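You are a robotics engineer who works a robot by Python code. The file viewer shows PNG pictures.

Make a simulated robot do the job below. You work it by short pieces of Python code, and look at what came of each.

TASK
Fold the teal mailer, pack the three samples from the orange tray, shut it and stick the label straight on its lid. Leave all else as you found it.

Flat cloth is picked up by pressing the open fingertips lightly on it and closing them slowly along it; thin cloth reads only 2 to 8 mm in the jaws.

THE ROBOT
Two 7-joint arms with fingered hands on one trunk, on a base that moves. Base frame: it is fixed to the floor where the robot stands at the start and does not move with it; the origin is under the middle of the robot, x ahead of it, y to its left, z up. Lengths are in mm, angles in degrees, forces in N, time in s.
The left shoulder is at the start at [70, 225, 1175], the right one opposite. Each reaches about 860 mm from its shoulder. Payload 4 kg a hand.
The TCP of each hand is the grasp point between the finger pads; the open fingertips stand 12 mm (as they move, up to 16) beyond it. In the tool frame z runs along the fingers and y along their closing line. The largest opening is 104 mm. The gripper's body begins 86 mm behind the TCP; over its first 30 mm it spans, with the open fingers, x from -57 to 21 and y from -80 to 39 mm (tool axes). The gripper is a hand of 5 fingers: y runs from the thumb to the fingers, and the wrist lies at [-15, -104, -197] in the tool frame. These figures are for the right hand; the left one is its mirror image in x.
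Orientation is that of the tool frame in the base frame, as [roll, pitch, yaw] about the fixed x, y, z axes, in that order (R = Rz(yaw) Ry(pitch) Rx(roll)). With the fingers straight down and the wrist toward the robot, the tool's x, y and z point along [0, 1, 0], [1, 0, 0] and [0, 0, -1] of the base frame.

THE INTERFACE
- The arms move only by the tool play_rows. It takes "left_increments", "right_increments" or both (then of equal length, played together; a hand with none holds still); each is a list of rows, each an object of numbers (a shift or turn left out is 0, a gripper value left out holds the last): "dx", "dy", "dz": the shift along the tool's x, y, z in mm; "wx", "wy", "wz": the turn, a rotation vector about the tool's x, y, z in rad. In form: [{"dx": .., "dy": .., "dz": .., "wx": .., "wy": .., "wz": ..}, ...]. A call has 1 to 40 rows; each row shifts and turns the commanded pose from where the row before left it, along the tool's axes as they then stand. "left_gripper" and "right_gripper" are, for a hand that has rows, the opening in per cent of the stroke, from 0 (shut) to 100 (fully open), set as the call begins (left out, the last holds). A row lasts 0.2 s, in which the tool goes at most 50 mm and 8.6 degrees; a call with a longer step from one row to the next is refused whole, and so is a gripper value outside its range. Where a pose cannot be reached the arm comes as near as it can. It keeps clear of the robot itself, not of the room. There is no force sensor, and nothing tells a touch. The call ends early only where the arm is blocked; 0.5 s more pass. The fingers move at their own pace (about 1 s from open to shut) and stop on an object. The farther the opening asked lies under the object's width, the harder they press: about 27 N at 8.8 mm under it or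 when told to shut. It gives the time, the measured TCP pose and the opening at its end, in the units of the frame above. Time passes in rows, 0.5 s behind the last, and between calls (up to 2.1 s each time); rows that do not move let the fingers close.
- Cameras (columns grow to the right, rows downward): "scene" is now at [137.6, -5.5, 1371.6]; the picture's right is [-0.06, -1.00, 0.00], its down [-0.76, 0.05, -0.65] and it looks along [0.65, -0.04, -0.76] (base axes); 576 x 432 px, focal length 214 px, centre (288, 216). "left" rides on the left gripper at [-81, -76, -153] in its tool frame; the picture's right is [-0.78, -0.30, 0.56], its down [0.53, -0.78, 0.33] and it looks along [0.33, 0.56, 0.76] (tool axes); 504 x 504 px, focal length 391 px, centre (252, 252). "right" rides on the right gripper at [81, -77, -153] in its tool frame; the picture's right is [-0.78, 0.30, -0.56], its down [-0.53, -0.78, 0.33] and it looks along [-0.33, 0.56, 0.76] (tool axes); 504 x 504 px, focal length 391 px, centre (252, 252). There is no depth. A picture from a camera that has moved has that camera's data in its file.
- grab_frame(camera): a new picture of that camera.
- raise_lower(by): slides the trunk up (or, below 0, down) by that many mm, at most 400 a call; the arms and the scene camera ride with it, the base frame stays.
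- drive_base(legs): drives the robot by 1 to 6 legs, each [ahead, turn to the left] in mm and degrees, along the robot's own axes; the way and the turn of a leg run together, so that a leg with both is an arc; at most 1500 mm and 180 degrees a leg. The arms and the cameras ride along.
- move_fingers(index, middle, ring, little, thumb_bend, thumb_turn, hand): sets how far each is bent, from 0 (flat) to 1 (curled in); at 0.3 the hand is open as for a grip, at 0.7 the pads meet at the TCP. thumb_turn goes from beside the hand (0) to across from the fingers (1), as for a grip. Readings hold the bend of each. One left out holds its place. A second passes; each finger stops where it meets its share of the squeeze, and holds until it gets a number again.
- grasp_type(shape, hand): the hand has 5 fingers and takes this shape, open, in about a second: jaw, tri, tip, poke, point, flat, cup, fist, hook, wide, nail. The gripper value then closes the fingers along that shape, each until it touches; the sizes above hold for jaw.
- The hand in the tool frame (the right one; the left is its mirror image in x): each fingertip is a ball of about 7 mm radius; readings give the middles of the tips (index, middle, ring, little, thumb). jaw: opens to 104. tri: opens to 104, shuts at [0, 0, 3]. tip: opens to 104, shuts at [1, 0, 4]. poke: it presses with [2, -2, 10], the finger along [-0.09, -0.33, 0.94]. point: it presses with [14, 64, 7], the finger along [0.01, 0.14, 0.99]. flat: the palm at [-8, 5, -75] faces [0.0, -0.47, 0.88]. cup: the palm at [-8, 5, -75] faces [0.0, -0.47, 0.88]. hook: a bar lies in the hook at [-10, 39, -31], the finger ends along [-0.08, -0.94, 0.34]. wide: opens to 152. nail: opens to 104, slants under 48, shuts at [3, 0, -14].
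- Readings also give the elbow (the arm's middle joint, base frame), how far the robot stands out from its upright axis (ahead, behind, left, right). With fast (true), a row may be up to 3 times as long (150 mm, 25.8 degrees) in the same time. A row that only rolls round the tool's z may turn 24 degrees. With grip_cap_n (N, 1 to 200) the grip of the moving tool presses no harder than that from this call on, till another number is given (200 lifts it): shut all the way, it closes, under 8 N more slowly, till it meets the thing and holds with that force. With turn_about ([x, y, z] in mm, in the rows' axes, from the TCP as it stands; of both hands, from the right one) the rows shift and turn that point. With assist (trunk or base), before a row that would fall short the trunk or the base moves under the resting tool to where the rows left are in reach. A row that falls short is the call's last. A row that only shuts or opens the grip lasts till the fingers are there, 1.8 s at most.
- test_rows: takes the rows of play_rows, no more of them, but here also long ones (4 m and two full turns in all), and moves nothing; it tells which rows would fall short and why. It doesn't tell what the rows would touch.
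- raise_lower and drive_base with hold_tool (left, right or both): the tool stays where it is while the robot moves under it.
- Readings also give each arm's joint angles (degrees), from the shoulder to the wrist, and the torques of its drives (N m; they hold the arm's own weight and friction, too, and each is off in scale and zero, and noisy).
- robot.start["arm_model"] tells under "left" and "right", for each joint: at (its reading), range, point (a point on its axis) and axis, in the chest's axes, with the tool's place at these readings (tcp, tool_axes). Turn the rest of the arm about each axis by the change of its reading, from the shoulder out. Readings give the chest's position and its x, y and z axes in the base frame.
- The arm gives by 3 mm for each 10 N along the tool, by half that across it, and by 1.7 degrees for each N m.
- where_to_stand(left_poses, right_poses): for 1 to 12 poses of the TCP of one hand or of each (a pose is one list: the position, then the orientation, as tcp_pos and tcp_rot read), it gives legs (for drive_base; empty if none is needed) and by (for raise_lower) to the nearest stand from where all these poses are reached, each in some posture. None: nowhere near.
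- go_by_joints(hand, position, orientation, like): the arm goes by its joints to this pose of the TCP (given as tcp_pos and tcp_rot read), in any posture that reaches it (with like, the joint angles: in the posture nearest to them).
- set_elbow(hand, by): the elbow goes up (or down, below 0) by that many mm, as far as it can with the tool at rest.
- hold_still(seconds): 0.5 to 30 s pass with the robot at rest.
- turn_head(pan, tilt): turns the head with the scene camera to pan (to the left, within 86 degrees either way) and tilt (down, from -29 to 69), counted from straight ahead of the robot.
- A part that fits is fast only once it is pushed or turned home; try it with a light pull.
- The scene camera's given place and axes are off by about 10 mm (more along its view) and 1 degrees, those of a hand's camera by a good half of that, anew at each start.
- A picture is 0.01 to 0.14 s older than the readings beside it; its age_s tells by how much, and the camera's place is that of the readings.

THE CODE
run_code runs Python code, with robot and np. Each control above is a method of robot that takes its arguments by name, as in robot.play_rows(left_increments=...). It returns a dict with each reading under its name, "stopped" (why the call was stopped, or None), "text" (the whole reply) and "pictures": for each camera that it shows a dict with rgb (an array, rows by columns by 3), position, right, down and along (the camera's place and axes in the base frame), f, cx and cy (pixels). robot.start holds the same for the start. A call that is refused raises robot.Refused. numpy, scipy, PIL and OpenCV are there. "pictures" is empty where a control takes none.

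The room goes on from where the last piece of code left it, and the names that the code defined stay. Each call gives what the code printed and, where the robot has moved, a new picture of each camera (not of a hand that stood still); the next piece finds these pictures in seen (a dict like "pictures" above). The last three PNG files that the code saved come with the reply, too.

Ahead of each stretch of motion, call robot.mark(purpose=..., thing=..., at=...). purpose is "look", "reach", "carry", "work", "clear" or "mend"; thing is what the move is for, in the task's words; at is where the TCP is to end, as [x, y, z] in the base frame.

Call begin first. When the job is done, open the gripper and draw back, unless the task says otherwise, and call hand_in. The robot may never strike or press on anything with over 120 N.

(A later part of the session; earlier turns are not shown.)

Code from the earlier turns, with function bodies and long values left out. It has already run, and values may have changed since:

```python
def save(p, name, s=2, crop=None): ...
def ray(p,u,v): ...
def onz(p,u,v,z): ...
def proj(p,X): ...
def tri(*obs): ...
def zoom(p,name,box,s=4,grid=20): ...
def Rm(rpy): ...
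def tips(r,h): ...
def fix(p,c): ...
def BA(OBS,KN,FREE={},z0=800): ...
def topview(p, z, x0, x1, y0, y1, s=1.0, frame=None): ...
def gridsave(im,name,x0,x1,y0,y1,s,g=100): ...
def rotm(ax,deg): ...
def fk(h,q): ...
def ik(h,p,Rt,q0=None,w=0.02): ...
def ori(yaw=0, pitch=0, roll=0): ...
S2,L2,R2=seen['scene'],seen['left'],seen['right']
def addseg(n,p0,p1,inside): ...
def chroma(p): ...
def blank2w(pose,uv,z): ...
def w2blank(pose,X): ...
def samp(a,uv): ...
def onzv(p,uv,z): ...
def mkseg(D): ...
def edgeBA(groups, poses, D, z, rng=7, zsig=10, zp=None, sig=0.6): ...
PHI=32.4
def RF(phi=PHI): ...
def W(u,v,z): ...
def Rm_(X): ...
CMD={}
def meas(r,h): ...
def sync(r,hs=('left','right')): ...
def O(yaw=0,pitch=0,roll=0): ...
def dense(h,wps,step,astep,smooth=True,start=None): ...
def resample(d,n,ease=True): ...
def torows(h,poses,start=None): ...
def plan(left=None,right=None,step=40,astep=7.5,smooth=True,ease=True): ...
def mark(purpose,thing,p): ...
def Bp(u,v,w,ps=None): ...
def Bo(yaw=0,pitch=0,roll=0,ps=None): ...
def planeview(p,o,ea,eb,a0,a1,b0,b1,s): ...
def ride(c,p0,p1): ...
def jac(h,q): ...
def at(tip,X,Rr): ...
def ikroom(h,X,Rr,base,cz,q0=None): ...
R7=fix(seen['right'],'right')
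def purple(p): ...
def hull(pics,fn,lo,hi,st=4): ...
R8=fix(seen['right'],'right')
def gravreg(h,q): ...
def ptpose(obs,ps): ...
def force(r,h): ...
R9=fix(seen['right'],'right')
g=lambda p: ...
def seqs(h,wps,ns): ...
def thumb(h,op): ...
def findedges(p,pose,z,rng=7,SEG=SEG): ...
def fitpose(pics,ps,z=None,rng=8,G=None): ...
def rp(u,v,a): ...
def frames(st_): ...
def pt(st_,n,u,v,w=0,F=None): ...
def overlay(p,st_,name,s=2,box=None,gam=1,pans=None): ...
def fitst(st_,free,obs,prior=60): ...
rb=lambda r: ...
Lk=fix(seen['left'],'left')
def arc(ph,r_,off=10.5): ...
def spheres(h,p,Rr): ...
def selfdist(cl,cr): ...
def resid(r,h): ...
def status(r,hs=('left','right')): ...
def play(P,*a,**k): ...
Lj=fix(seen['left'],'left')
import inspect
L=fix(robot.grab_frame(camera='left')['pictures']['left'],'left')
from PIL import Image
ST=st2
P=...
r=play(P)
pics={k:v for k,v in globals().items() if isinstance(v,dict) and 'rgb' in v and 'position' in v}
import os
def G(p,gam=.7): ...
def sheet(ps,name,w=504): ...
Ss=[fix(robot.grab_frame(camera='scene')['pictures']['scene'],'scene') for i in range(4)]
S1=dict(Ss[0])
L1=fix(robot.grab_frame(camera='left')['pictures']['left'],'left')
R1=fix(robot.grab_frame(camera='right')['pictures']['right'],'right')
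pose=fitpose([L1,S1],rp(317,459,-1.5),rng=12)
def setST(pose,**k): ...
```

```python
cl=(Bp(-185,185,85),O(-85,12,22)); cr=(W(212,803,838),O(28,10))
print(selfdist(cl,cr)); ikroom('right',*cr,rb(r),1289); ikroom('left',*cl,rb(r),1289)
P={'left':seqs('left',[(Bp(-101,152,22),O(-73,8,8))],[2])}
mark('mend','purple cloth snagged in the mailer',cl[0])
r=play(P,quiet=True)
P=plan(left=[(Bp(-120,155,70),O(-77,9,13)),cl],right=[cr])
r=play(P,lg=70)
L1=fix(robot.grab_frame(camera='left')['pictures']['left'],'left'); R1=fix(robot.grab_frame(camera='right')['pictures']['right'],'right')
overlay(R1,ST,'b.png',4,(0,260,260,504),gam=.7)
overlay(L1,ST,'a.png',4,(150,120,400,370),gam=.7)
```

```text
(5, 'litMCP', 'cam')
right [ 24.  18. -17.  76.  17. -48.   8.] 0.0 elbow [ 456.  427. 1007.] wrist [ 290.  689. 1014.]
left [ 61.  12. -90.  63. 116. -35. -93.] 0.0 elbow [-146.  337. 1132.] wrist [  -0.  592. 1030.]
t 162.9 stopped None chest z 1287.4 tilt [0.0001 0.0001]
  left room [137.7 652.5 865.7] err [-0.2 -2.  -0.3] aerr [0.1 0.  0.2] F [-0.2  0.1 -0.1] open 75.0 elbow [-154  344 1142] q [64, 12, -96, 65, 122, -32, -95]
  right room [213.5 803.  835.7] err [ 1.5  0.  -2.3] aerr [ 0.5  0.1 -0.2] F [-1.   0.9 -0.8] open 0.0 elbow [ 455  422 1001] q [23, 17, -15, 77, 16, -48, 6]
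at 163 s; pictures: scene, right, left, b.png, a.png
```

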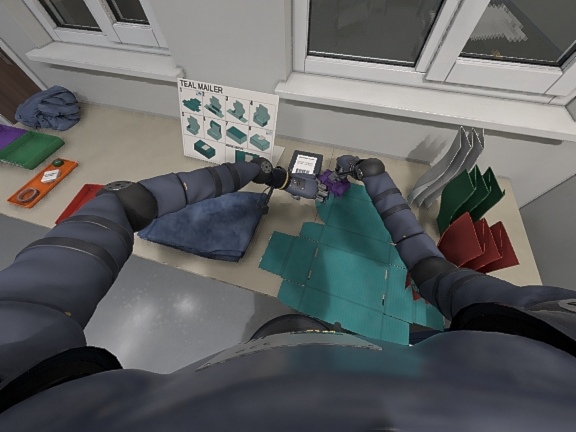

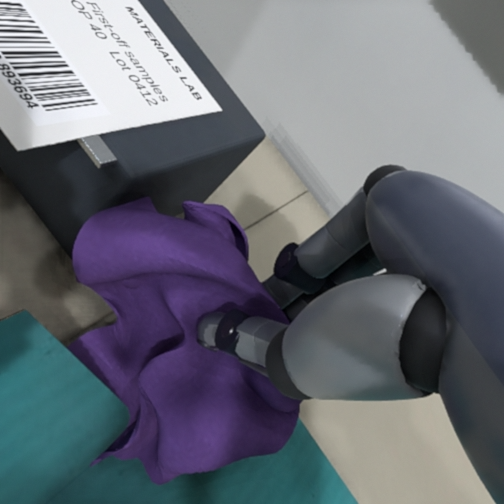

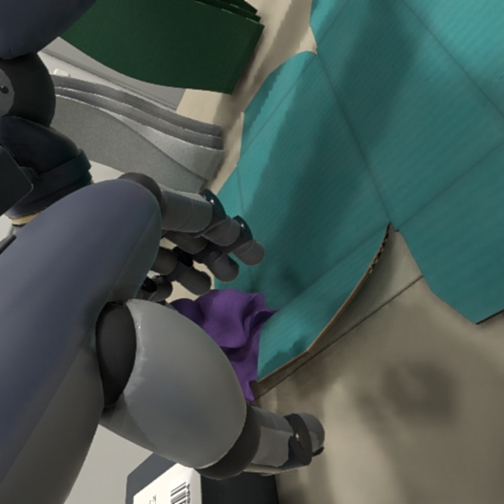

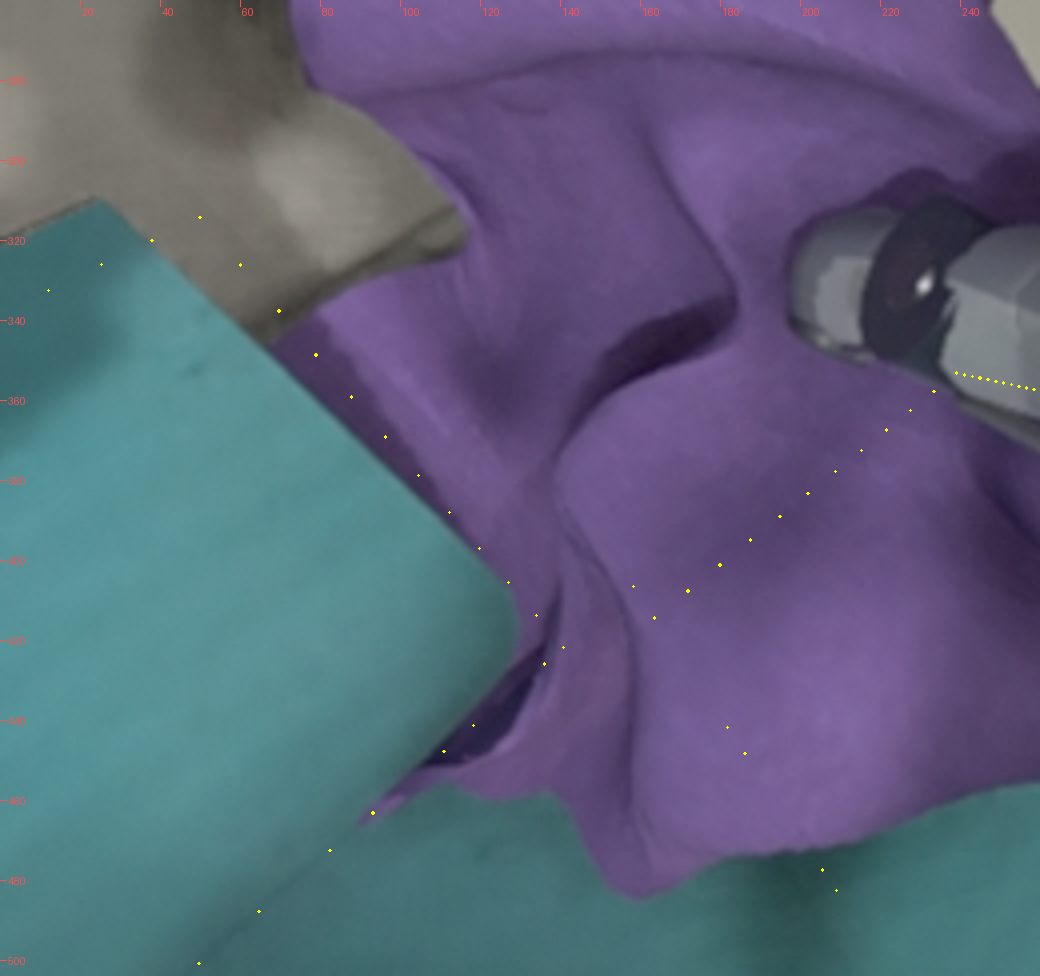

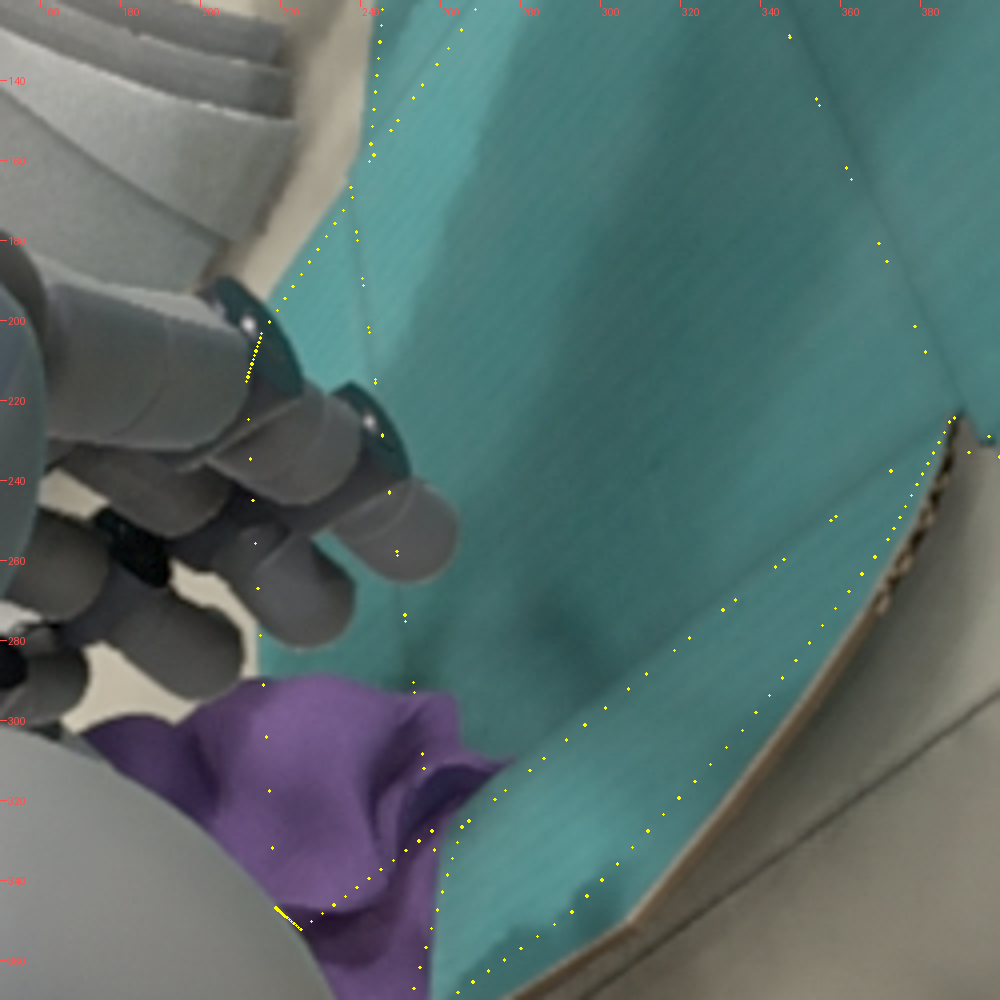

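```python
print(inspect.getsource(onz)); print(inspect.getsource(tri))
obs=[(L1,('lid',-110.5,157),(389,223)),(L1,('lid',110.5,157),(315,52)),(L1,('wL',-177,275),(253,381)),(R1,('wL',-177,275),(24,309)),(L1,('eBL',-165,149),(436,293)),(L1,('eBL',-190,135),(477,322)),(L1,('lid',110.5,308),(238,164))]
st=fitst(ST,['u','v','a','wL'],obs,prior=60)
p1=rp(st['u'],st['v'],st['a'])
print('now',w2blank(p1,onz(L1,(279,310),781)),w2blank(p1,onz(R1,(90,466),781)),'wing end',w2blank(p1,onz(R1,(128,424),781)),w2blank(p1,onz(L1,(263,327),781)))
p0=rp(317.7,447,-0.1)
print('before',w2blank(p0,onz(L,(298.5,259),781)))
zoom(G(L),'a.png',(240,220,330,310),10)
zoom(G(L1),'b.png',(220,270,310,360),10)
print(robot.start['arm_model']['left'].keys() if isinstance(robot.start['arm_model']['left'],dict) else None)
print([j['range'] for j in robot.start['arm_model']['left']['joints']]); print([j['range'] for j in robot.start['arm_model']['right']['joints']])
```

```text
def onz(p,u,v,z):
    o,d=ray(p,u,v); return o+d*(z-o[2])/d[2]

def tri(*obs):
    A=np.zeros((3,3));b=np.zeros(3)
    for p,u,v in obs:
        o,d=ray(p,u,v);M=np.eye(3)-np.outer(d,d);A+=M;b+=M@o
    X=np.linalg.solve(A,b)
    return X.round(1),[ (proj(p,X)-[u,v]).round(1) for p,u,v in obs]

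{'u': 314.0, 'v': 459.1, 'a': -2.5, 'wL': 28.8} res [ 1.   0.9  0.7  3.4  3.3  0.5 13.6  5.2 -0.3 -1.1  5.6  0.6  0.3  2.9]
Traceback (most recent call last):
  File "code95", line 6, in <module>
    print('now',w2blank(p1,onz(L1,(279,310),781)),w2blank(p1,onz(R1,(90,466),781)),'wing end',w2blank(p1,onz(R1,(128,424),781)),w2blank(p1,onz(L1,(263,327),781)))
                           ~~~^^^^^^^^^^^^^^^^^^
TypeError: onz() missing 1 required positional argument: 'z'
at 163 s; pictures: none, as the robot has not moved
```

```python
print('now',w2blank(p1,onz(L1,279,310,781)),w2blank(p1,onz(R1,90,466,781)),'wing end',w2blank(p1,onz(R1,128,424,781)),w2blank(p1,onz(L1,263,327,781)))
p0=rp(317.7,447,-0.1)
print('before',w2blank(p0,onz(L,298.5,259,781)))
zoom(G(L),'a.png',(240,220,330,310),10)
zoom(G(L1),'b.png',(220,270,310,360),10)
am=robot.start['arm_model']['left']; print(str(am)[:900])
```

```text
now [[-104.8723916   277.44688767]] [[-109.42248992  272.12458594]] wing end [[-112.37388338  293.79528444]] [[-107.70909932  302.62945002]]
before [[-106.47573502  264.00907894]]
{'at': [26.46, 8.59, -15.37, 124.56, 5.76, -111.97, 18.91], 'range': [[-66.0, 170.0], [-23.0, 147.0], [-147.0, 147.0], [2.0, 144.0], [-164.0, 164.0], [-115.0, 115.0], [-172.0, 172.0]], 'point': [[69.8, 155.1, 0.1], [69.8, 225.1, 0.1], [113.5, 239.8, -87.6], [232.9, 269.1, -284.2], [297.3, 238.8, -212.2], [397.5, 175.4, -37.9], [430.6, 175.4, -81.9]], 'axis': [[0.0, -1.0, 0.0001], [0.8952, 0.0, 0.4456], [-0.4406, -0.1493, 0.8852], [-0.173, -0.9534, -0.247], [-0.4755, 0.3005, -0.8268], [-0.2588, -0.9461, -0.195], [-0.6018, 0.0, 0.7986]], 'slides': [False, False, False, False, False, False, False], 'tcp': [502.0, 160.4, -235.2], 'tool_axes': [[-0.0001, 1.0, 0.0], [1.0, 0.0001, 0.0], [0.0, 0.0, -1.0]]}
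at 163 s; pictures: a.png, b.png
```

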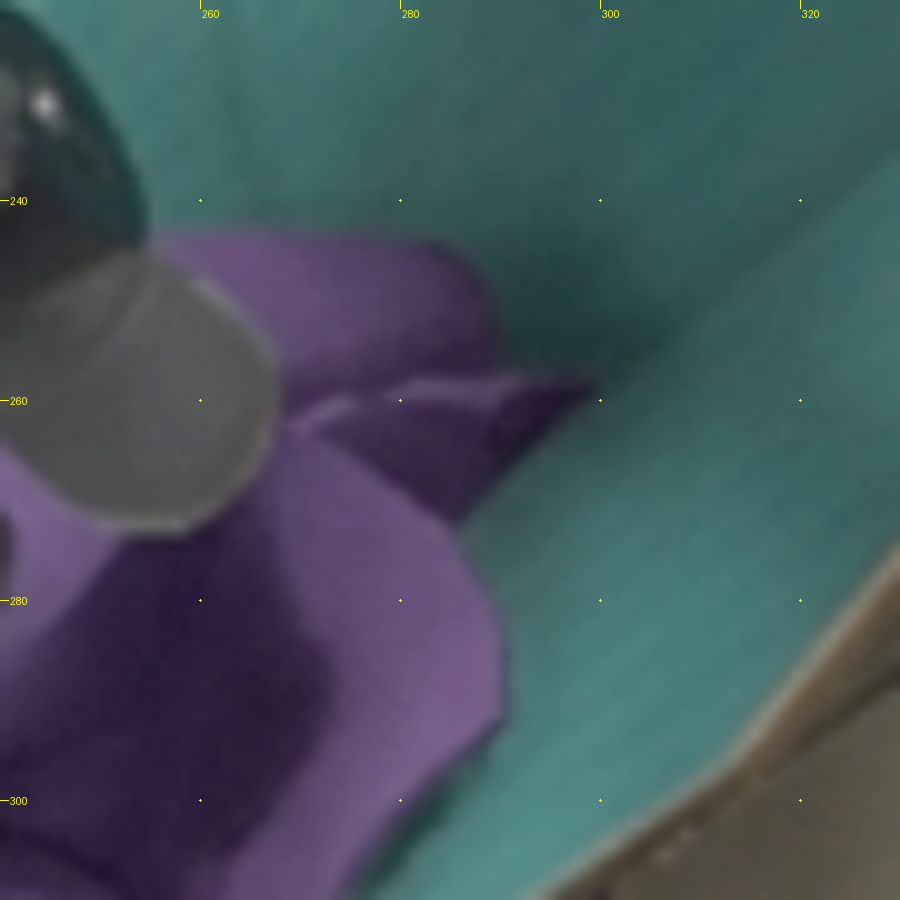

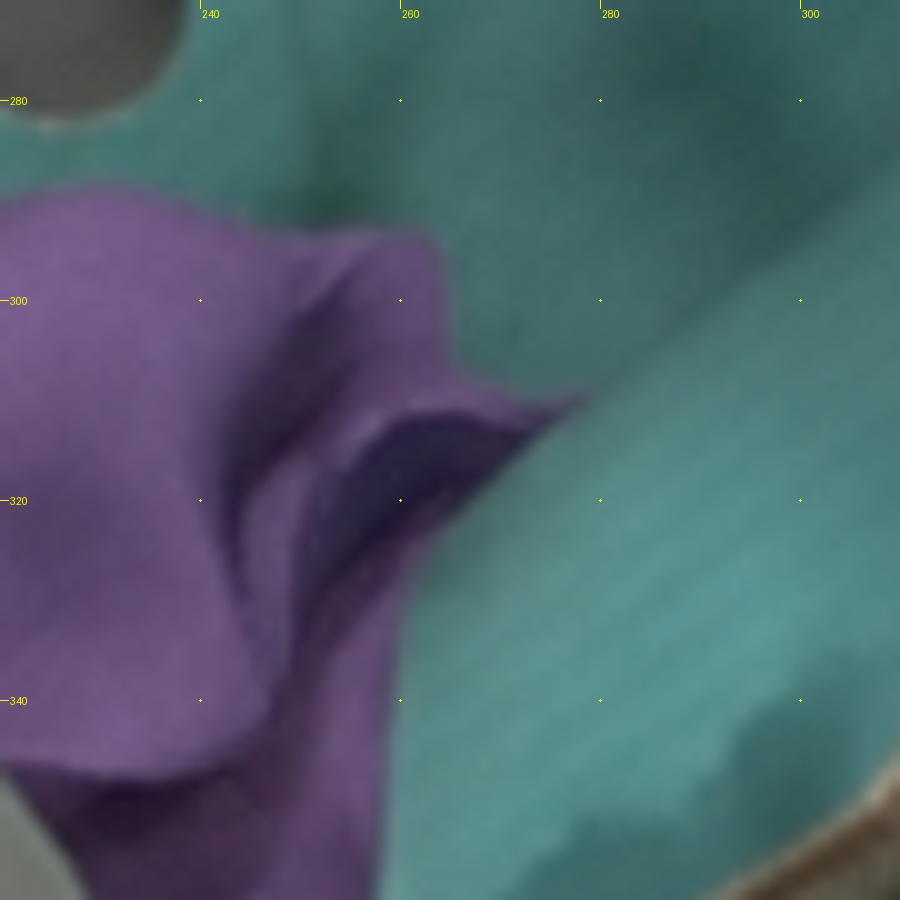

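```python
pose=fitpose([L1,fix(robot.grab_frame(camera='scene')['pictures']['scene'],'scene')],p1,rng=8); setST(pose,wL=27)
MIDS=np.array([11,7,4.])
Rl=Bo(-80,8,-3); cl=at(MIDS,Bp(-126,158,7),Rl); print(Rm_(cl[0]))
for X,Rr in [(W(215,825,830),O(42,12)),(W(225,825,830),O(48,10)),(W(225,880,835),O(48,12)),(W(225,900,835),O(42,18))]:
    print(selfdist(cl,(X,Rr)),selfdist((cl[0]+[0,0,50],Bo(-82,10,8)),(X,Rr))); ikroom('right',X,Rr,rb(r),1287)
ikroom('left',*cl,rb(r),1287)
overlay(L1,ST,'a.png',2,gam=.7)
```

```text
pose room [314.4 459.3] rel -2.98 n [12, 60] rms 0.55
[190.70811824 612.0210544  791.5584627 ]
(61, 'palm', 'cam') (24, 'litMCP', 'cam')
right [ 29.  21. -19.  65.  42. -42. -20.] 0.0 elbow [ 464.  454. 1024.] wrist [ 322.  729. 1001.]
(74, 'litMCP', 'cam') (40, 'litMCP', 'cam')
right [ 30.  21. -16.  62.  48. -47. -32.] 0.0 elbow [ 461.  461. 1029.] wrist [ 337.  744. 1006.]
(102, 'litMCP', 'cam') (82, 'litMCP', 'cam')
right [ 42.  16.  -8.  42.  52. -45. -49.] 0.0 elbow [ 418.  499. 1062.] wrist [ 341.  795. 1006.]
(97, 'litMCP', 'cam') (83, 'litMCP', 'cam')
right [ 41.  15.  -7.  40.  56. -36. -51.] 0.0 elbow [ 415.  496. 1059.] wrist [343. 791. 990.]
left [ 56.  -6. -88.  36. 114. -53. -83.] 0.0 elbow [ -46.  359. 1103.] wrist [ 58. 620. 971.]
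at 163 s; pictures: a.png
```

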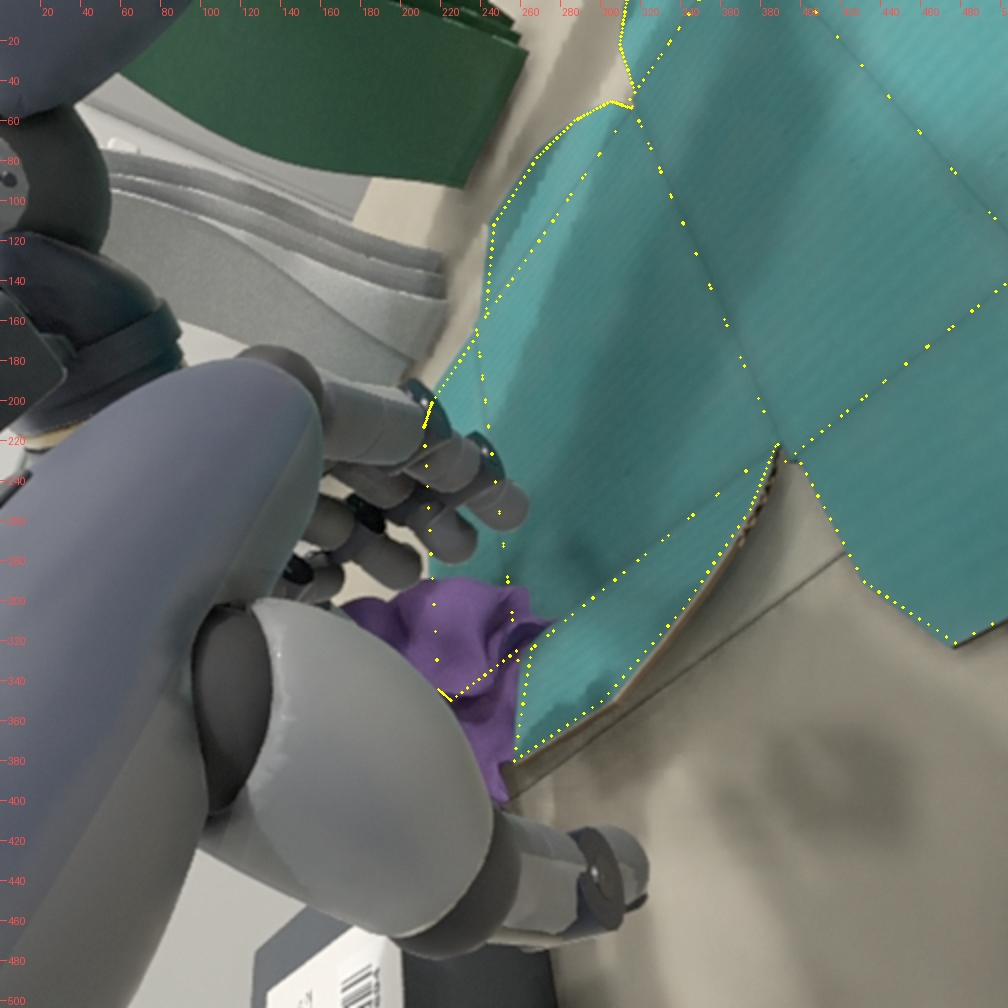

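```python
cl=at(MIDS,Bp(-126,158,3),Rl); cr=(W(225,822,826),O(46,11))
P={'left':seqs('left',[[(Bp(-150,160,60),Bo(-82,10,10)),(cl[0]+[0,0,22],Rl)],cl],[7,3]),'right':seqs('right',[cr,cr],[5,5])}
mark('mend','purple cloth snagged in the mailer',cl[0])
r=play(P,lg=0)
print([w2blank(pose,t).round(1).tolist()+[round(t[2],1)] for t in tips(r,'left')])
L1=fix(robot.grab_frame(camera='left')['pictures']['left'],'left')
overlay(L1,dict(ST,wL=0),'a.png',2,gam=.7)
```

```text
t 166.1 stopped None chest z 1287.0 tilt [-0.0022 -0.0003]
  left room [188.6 613.9 795.7] err [-2.1  1.9  8.1] aerr [ 0.2  0.2 -0. ] F [-5.4 -0.5 14.7] open 0.0 elbow [ -47  366 1112] q [58, -6, -94, 36, 120, -52, -84]
  right room [226.9 822.4 823.1] err [ 1.9  0.4 -2.9] aerr [ 0.3  0.  -0.3] F [-0.8  0.6 -0.7] open 0.0 elbow [ 478  462 1034] q [30, 25, -22, 63, 51, -41, -26]
[[[-129.0, 144.0], np.float64(792.8)], [[-134.6, 157.8], np.float64(792.0)], [[-129.0, 177.5], np.float64(796.1)], [[-137.9, 191.3], np.float64(805.3)], [[-139.7, 144.0], np.float64(791.6)]]
at 166 s; pictures: scene, right, left, a.png
```

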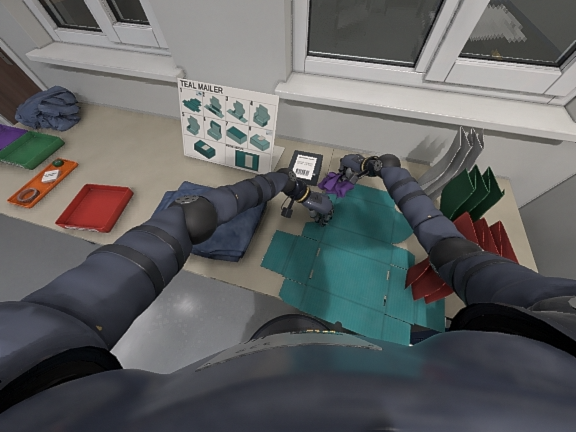

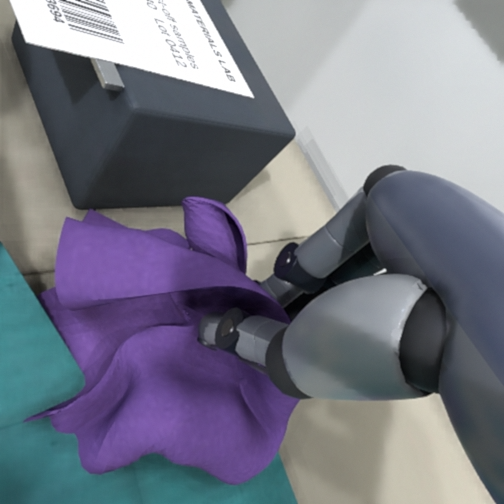

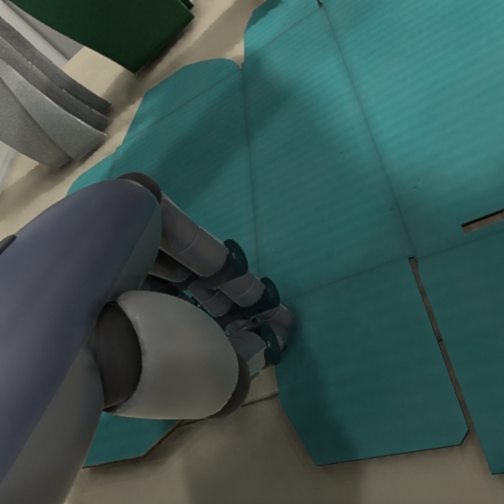

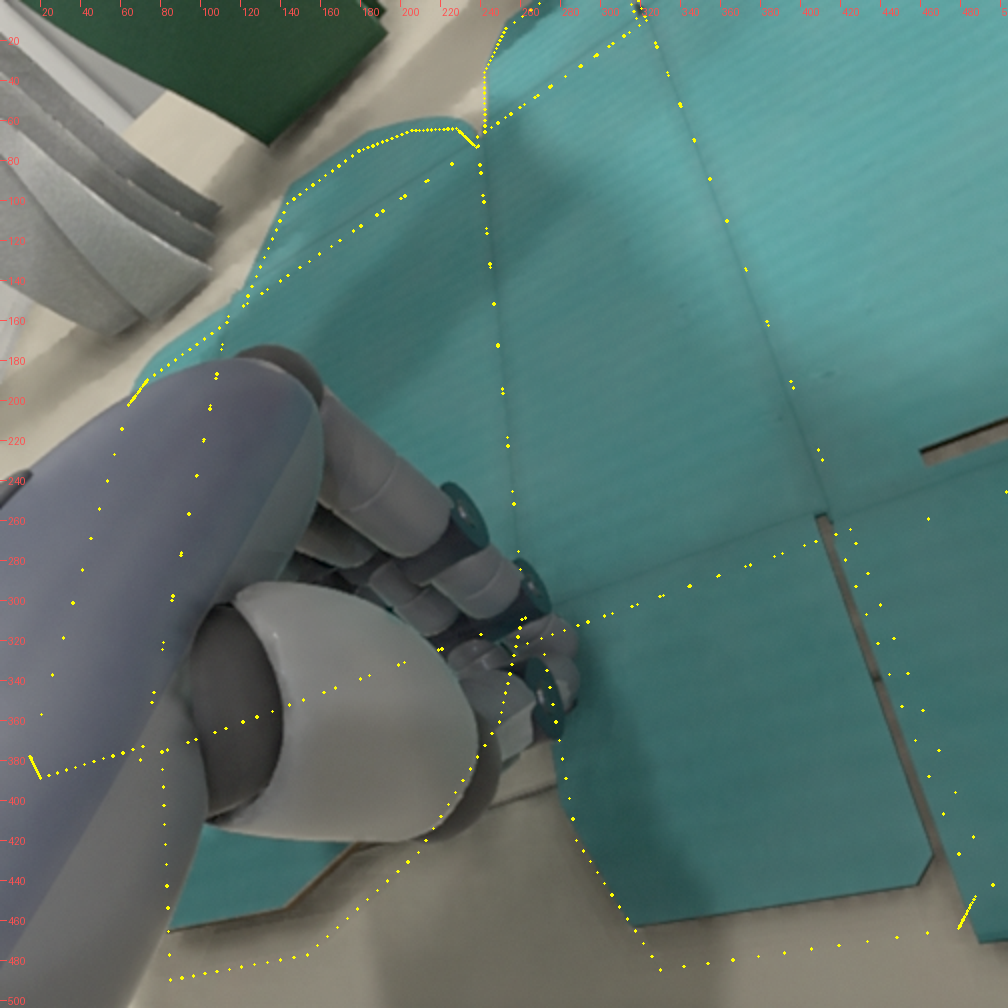

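```python
R0=fix(seen['right'],'right')
cl2=(cl[0]+W(0,-6,-18),Rl); Rr=O(46,13)
P={'left':seqs('left',[(cl[0]+W(0,0,-10),Rl),cl2,cl2],[2,4,6]),'right':seqs('right',[(W(228,840,828),Rr),(W(232,880,828),Rr),(W(232,876,856),Rr),(W(232,890,815),Rr),(W(232,892,830),Rr)],[2,4,2,2,2])}
r=play(P)
print([w2blank(pose,t).round(1).tolist()+[round(t[2],1)] for t in tips(r,'left')], r['right_bend'])
L1=fix(robot.grab_frame(camera='left')['pictures']['left'],'left')
overlay(L1,dict(ST,wL=0),'b.png',2,gam=.7)
def Savg(n=4):
    Ss=[fix(robot.grab_frame(camera='scene')['pictures']['scene'],'scene') for i in range(n)]
    S1=dict(Ss[0]); S1['rgb']=np.mean([s['rgb'] for s in Ss],0).astype(np.uint8); return S1
S1=Savg(); zoom(S1,'a.png',(305,155,365,210),16,10)
```

```text
STOPPED time_s: 169.1
left_tcp_pos: [626.0, 169.7, 792.6]
left_tcp_rot: [170.5, 2.4, 39.8]
left_opening: 0.0
left_shape: jaw
left_bend: [0.7, 0.73, 0.71, 0.71, 0.74, 1.0]
left_fingertips: [[-6.4, 3.8, 4.8], [11.3, -2.8, 0.5], [26.6, 7.5, -2.0], [43.0, 4.9, -11.2], [0.0, 0.9, -0.5]]
left_joint angles: [56.7, -6.5, -91.1, 35.3, 120.2, -51.5, -86.0]
left_joint torques: [15.29, -1.77, 1.88, 0.41, -0.23, 0.08, -0.2]
left_elbow: [281.1, 232.5, 1107.1]
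right_tcp_pos: [867.0, 273.2, 821.6]
right_tcp_rot: [168.0, -0.9, 169.1]
right_opening: 0.0
right_shape: jaw
right_bend: [0.71, 0.75, 0.72, 0.72, 0.7, 0.93]
r
t 169.1 stopped stopped in row 11 (right hand): the arm was blocked; the commanded pose is now the measured one chest z 1286.1 tilt [0.0007 0.0007]
  left room [192.1 619.5 792.6] err [ 1.4 13.5 23. ] aerr [ 0.8 -1.4  0.5] F [-0.1  0.   7.4] open 0.0 elbow [ -46  362 1107] q [57, -6, -91, 35, 120, -52, -86]
  right room [233.9 878.4 821.6] err [  1.9 -13.6  -8.4] aerr [-1.3 -0.1  0.7] F [-0.5 -0.1 -0.1] open 0.0 elbow [ 441  506 1065] q [42, 21, -21, 41, 64, -39, -46]
resynced
[[[-124.8, 147.9], np.float64(788.8)], [[-135.1, 164.1], np.float64(791.2)], [[-128.3, 181.1], np.float64(794.7)], [[-135.3, 196.8], np.float64(802.6)], [[-129.7, 153.7], np.float64(793.2)]] [0.71, 0.75, 0.72, 0.72, 0.7, 0.93]
at 169 s; pictures: scene, right, left, b.png, a.png
```

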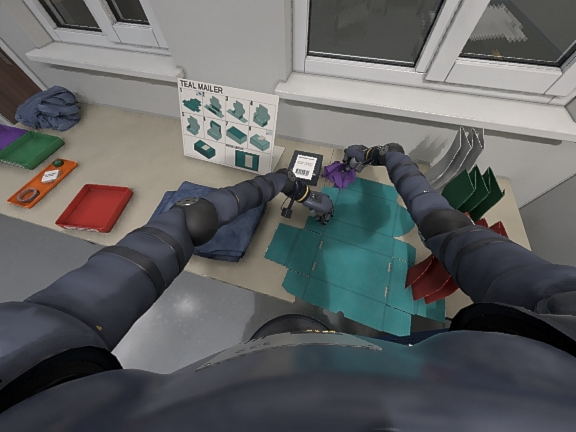

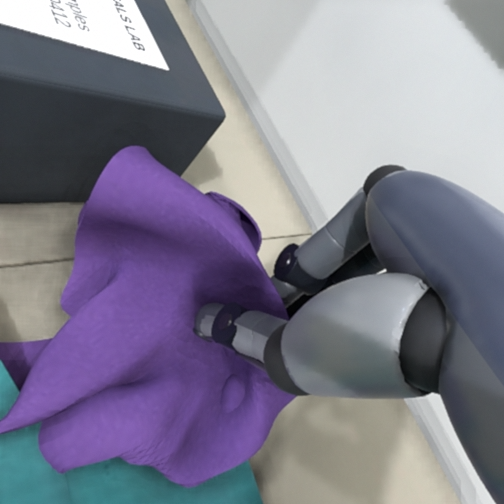

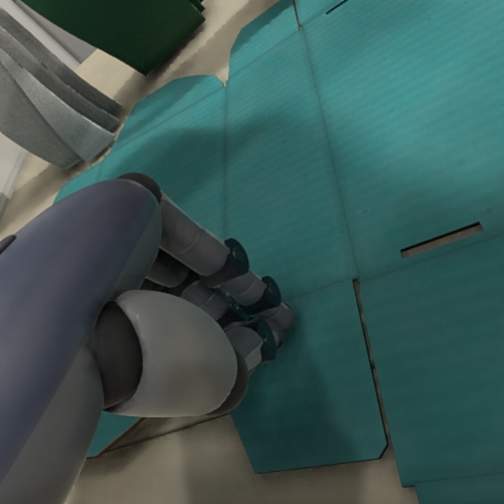

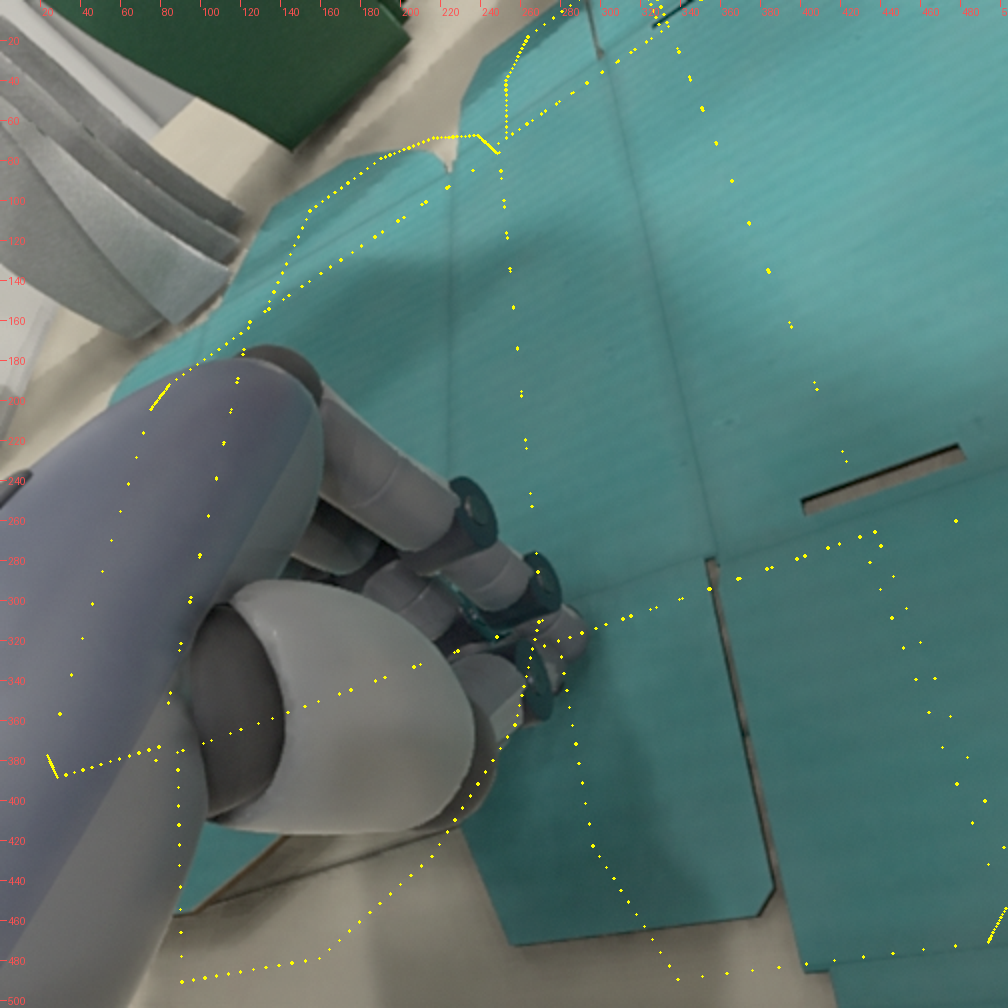

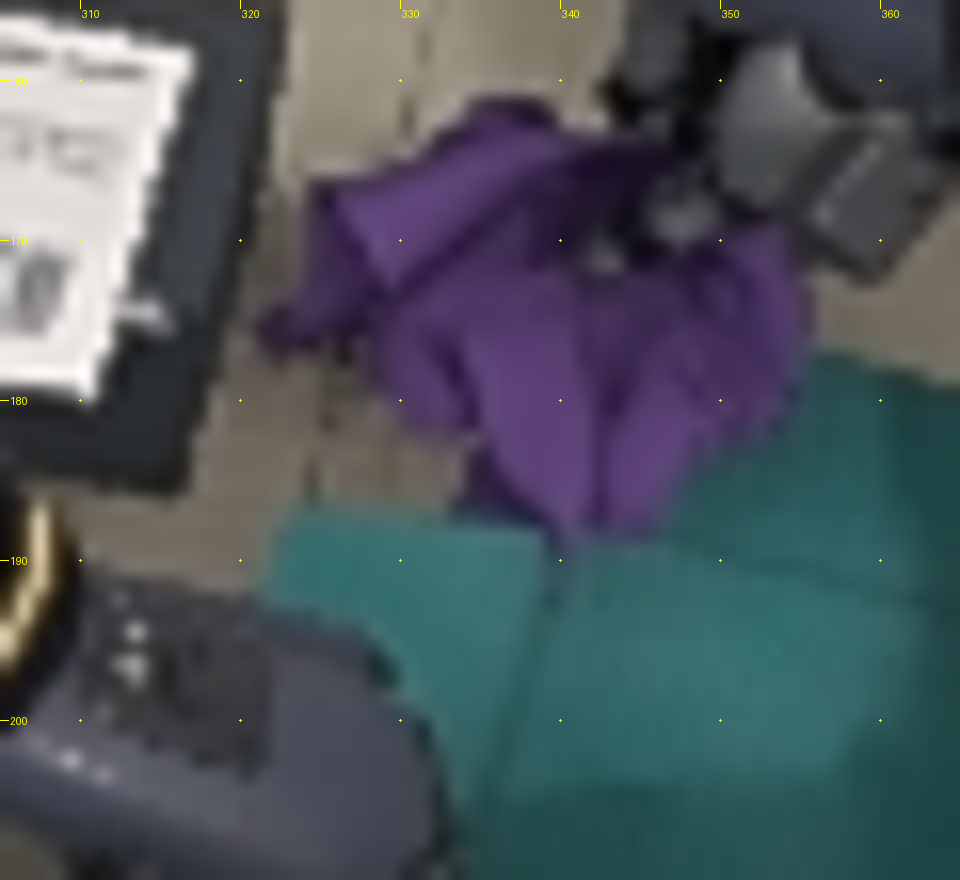

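```python
pose=fitpose([L1,S1],rp(322,492,-3),rng=12); setST(pose,wL=10)
R1=fix(seen['right'],'right')
overlay(L1,ST,'b.png',2,gam=.7); overlay(R1,ST,'a.png',2,gam=.7)
print('entry',w2blank(pose,onz(R1,0,435,781)))
Xc=Bp(-110,272,0); print(Rm_(Xc),np.linalg.norm(CMD['right'][0]-Xc))
for pit in (40,10,-20,-35):
    c=(W(195,700,825),O(-88,pit,15)); ikroom('left',*c,rb(r),1287); print(selfdist(c,(W(225,840,815),O(46,11))))
```

```text
pose room [322.1 488.8] rel -4.57 n [15, 102] rms 0.6
entry [[-112.933541    288.69567305]]
[234.09360261 768.6603963  781.        ] 117.02825973980367
left [  54.  -15.  -58.    7.  127.  -68. -135.] 44.4 elbow [   2.  367. 1109.] wrist [  0. 629. 942.]
(37, 'ringPIP', 'cam')
left [  59.  -20.  -76.    9.  116.  -55. -114.] 3.2 elbow [  28.  383. 1137.] wrist [  59.  660. 1000.]
(13, 'litMCP', 'cam')
left [ 62. -23. -91.  24.  80. -50. -67.] 2.8 elbow [  43.  387. 1150.] wrist [ 164.  653. 1043.]
(-13, 'palm', 'cam')
left [ 61. -23. -90.  32.  57. -56. -49.] 22.5 elbow [  45.  383. 1142.] wrist [ 205.  632. 1046.]
(-29, 'flange', 'cam')
at 169 s; pictures: b.png, a.png
```

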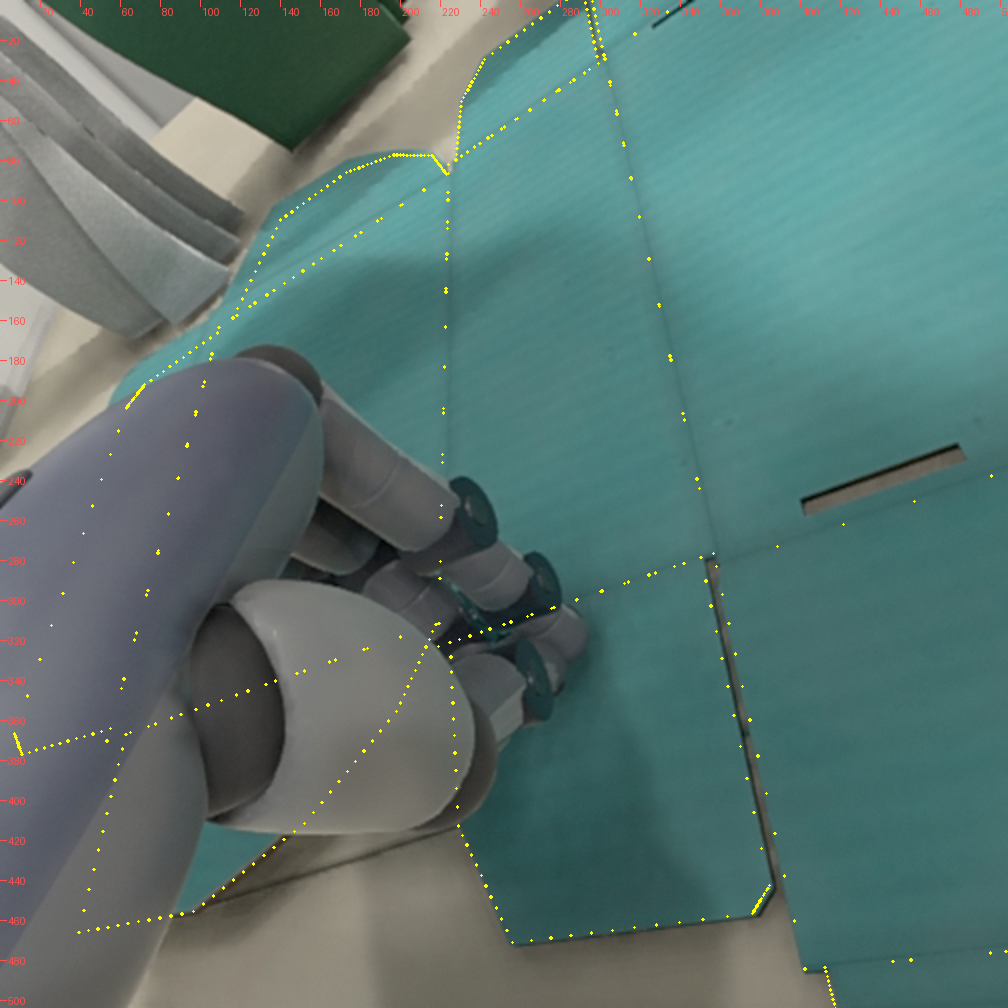

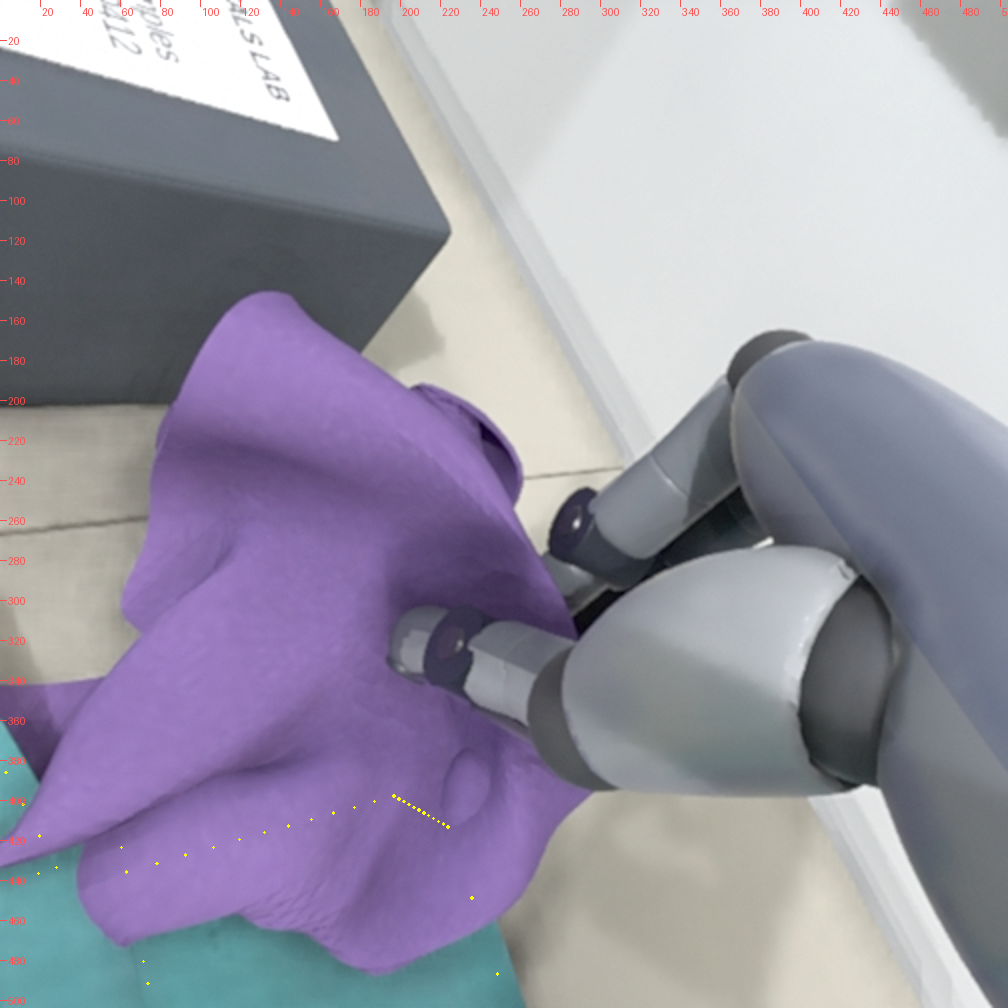

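```python
mark('mend','purple cloth snagged in the mailer',W(236,845,832))
r=play(plan(right=[(W(236,845,832),O(46,9))],step=15))
R1=fix(robot.grab_frame(camera='right')['pictures']['right'],'right')
overlay(R1,ST,'a.png',5,(0,300,200,504),gam=.7)
```

```text
t 171.0 stopped None chest z 1288.4 tilt [-0.0003 -0.0004]
  right room [233.3 841.1 831.8] err [-2.7 -3.9 -0.2] aerr [ 0.3 -0.3 -0. ] F [-0.5  0.5  0. ] open 0.0 elbow [ 473  478 1049] q [34, 25, -24, 59, 52, -43, -27]
at 171 s; pictures: scene, right, a.png
```

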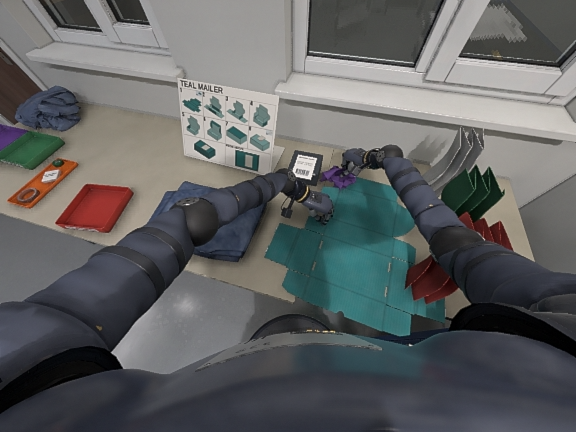

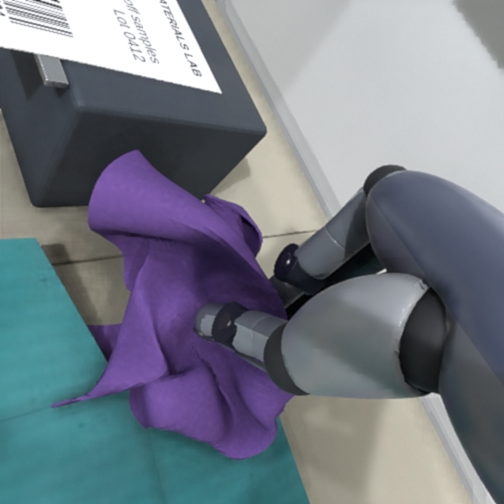

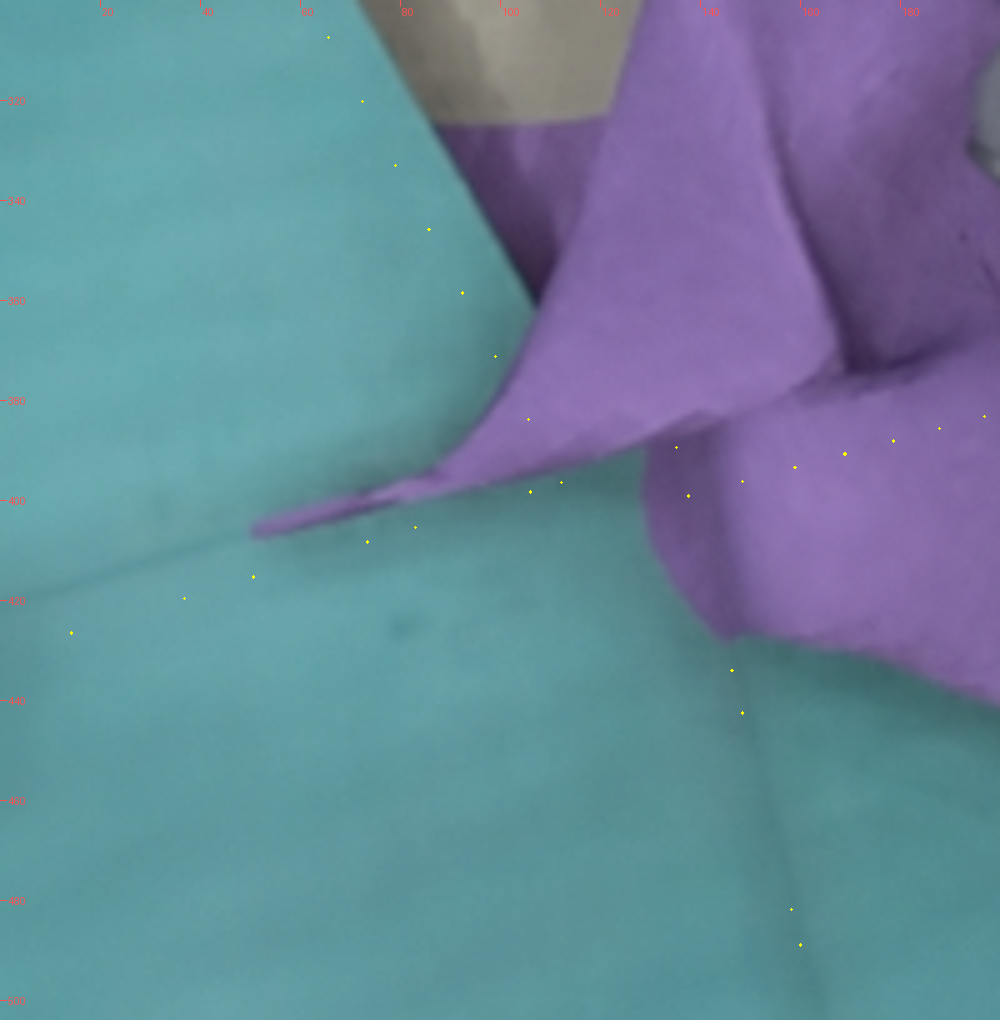

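```python
def Ry(a): return rotm([0,1,0],a)
def Rx(a): return rotm([1,0,0],a)
def Rz(a): return rotm([0,0,1],a)
print(Rm_((O(-90,42)@Ry(25))[:,2]))
for X,Rr in [(W(225,790,900),O(35,10)),(W(222,695,925),O(22,8)),(W(262,745,922),O(28,10))]:
    ikroom('right',X,Rr,rb(r),1288)
for rho in (20,30):
  for pit in (42,20,0,-15):
    c=(W(180+(42-pit)*.8,665,820),O(-88,pit)@Ry(rho)); ikroom('left',*c,rb(r),1288,q0=[64,12,-96,65,122,-32,-95]); print('   ',selfdist(c,(W(215,850,812),O(46,8))),selfdist(c,(W(262,745,922),O(28,10))))
```

```text
[ 0.60643828  0.42261826 -0.67351794]
right [ 24.  24. -17.  87.  28. -57.   2.] 0.0 elbow [ 490.  436. 1018.] wrist [ 316.  686. 1076.]
right [ 11.  16. -14. 111.   6. -75.  19.] 0.0 elbow [472. 366. 980.] wrist [ 285.  579. 1106.]
right [ 14.  24.  -9. 104.  20. -65.   9.] 0.0 elbow [510. 391. 999.] wrist [ 340.  631. 1098.]
left [  48.  -12.  -51.    8.  129.  -69. -138.] 6.9 elbow [ -10.  349. 1085.] wrist [-21. 597. 897.]
    (57, 'ringPIP', 'cam') (87, 'ringPIP', 'tip')
left [  50.   -2.  -76.   42.  119.  -43. -109.] 0.0 elbow [ -64.  336. 1080.] wrist [ 36. 606. 963.]
    (31, 'litMCP', 'cam') (66, 'ringPIP', 'tip')
left [ 61.  -6. -97.  49. 100. -34. -76.] 0.0 elbow [ -53.  372. 1128.] wrist [ 111.  608. 1011.]
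    (25, 'litMCP', 'cam') (46, 'litMCP', 'tip')
left [  63.  -14. -100.   45.   80.  -42.  -58.] 0.0 elbow [  -8.  385. 1142.] wrist [ 176.  610. 1031.]
    (28, 'flange', 'cam') (-11, 'wrist', 'cam')
left [  39.   -5.  -48.   27.  129.  -59. -141.] 0.1 elbow [ -34.  307. 1043.] wrist [-14. 572. 883.]
    (60, 'ringPIP', 'cam') (92, 'ringPIP', 'tip')
left [  45.    3.  -75.   53.  116.  -32. -113.] 0.0 elbow [ -84.  311. 1060.] wrist [ 41. 574. 952.]
    (40, 'litMCP', 'cam') (71, 'ringPIP', 'tip')
left [ 59.  -1. -98.  59.  83. -24. -66.] 0.0 elbow [ -77.  360. 1117.] wrist [112. 576. 998.]
    (35, 'litMCP', 'cam') (53, 'litMCP', 'thMCP')
left [ 59.  -9. -97.  56.  60. -38. -50.] 0.0 elbow [ -35.  371. 1121.] wrist [ 174.  578. 1019.]
    (45, 'palm', 'cam') (5, 'wrist', 'cam')
at 171 s; pictures: none, as the robot has not moved
```

```python
Rp=O(-86,40)@Ry(28)
cl=(W(112,640,858),Rp)
P={'left':seqs('left',[[(W(186,615,825),O(-84,12,2)),(W(150,625,860),O(-85,26)@Ry(15)),cl]],[13]),
   'right':seqs('right',[[(W(232,800,885),O(36,9)),(W(226,740,922),O(26,8)),(W(222,690,920),O(20,8))],(W(232,738,925),O(22,9))],[9,4])}
print(min(selfdist(a,b) for a,b in zip(P['left'],P['right'])))
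t=play(P,test=True)
if 'short' not in t['text']:
    mark('mend','purple cloth snagged in the mailer',cl[0])
    r=play(P,lg=55)
    L1=fix(robot.grab_frame(camera='left')['pictures']['left'],'left'); S1=Savg()
    st=dict(ST,v=460,a=0,z=8,pit=3,rol=3)
    overlay(L1,st,'b.png',2,gam=.7); overlay(S1,st,'a.png',4,(230,160,460,360))
```

```text
(51, 'ringPIP', 'tip')
13 rows: every row is in reach
left fingertips at the last pose, as now bent (base frame): [[600.0, 239.0, 854.0], [605.0, 257.0, 859.0], [615.0, 264.0, 872.0], [616.0, 279.0, 884.0], [599.0, 247.0, 857.0]]
right fingertips at the last pose, as now bent (base frame): [[739.0, 202.0, 924.0], [745.0, 185.0, 927.0], [765.0, 183.0, 927.0], [778.0, 174.0, 939.0], [725.0, 205.0, 923.0]]
t 175.2 stopped None chest z 1287.8 tilt [0.0002 0.0001]
  left room [111.8 639.  856.8] err [-0.2 -1.  -1.2] aerr [-0.   0.4  0.1] F [ 0.1 -0.6 -0. ] open 56.1 elbow [-133  255 1038] q [38, 14, -60, 56, 134, -49, -127]
  right room [230.1 735.  925.3] err [-1.9 -3.   0.3] aerr [ 0.1 -0.3  0.2] F [-0.9  0.6 -0.8] open 0.0 elbow [ 497  405 1003] q [17, 24, -18, 105, 11, -70, 23]
at 176 s; pictures: scene, right, left, b.png, a.png
```

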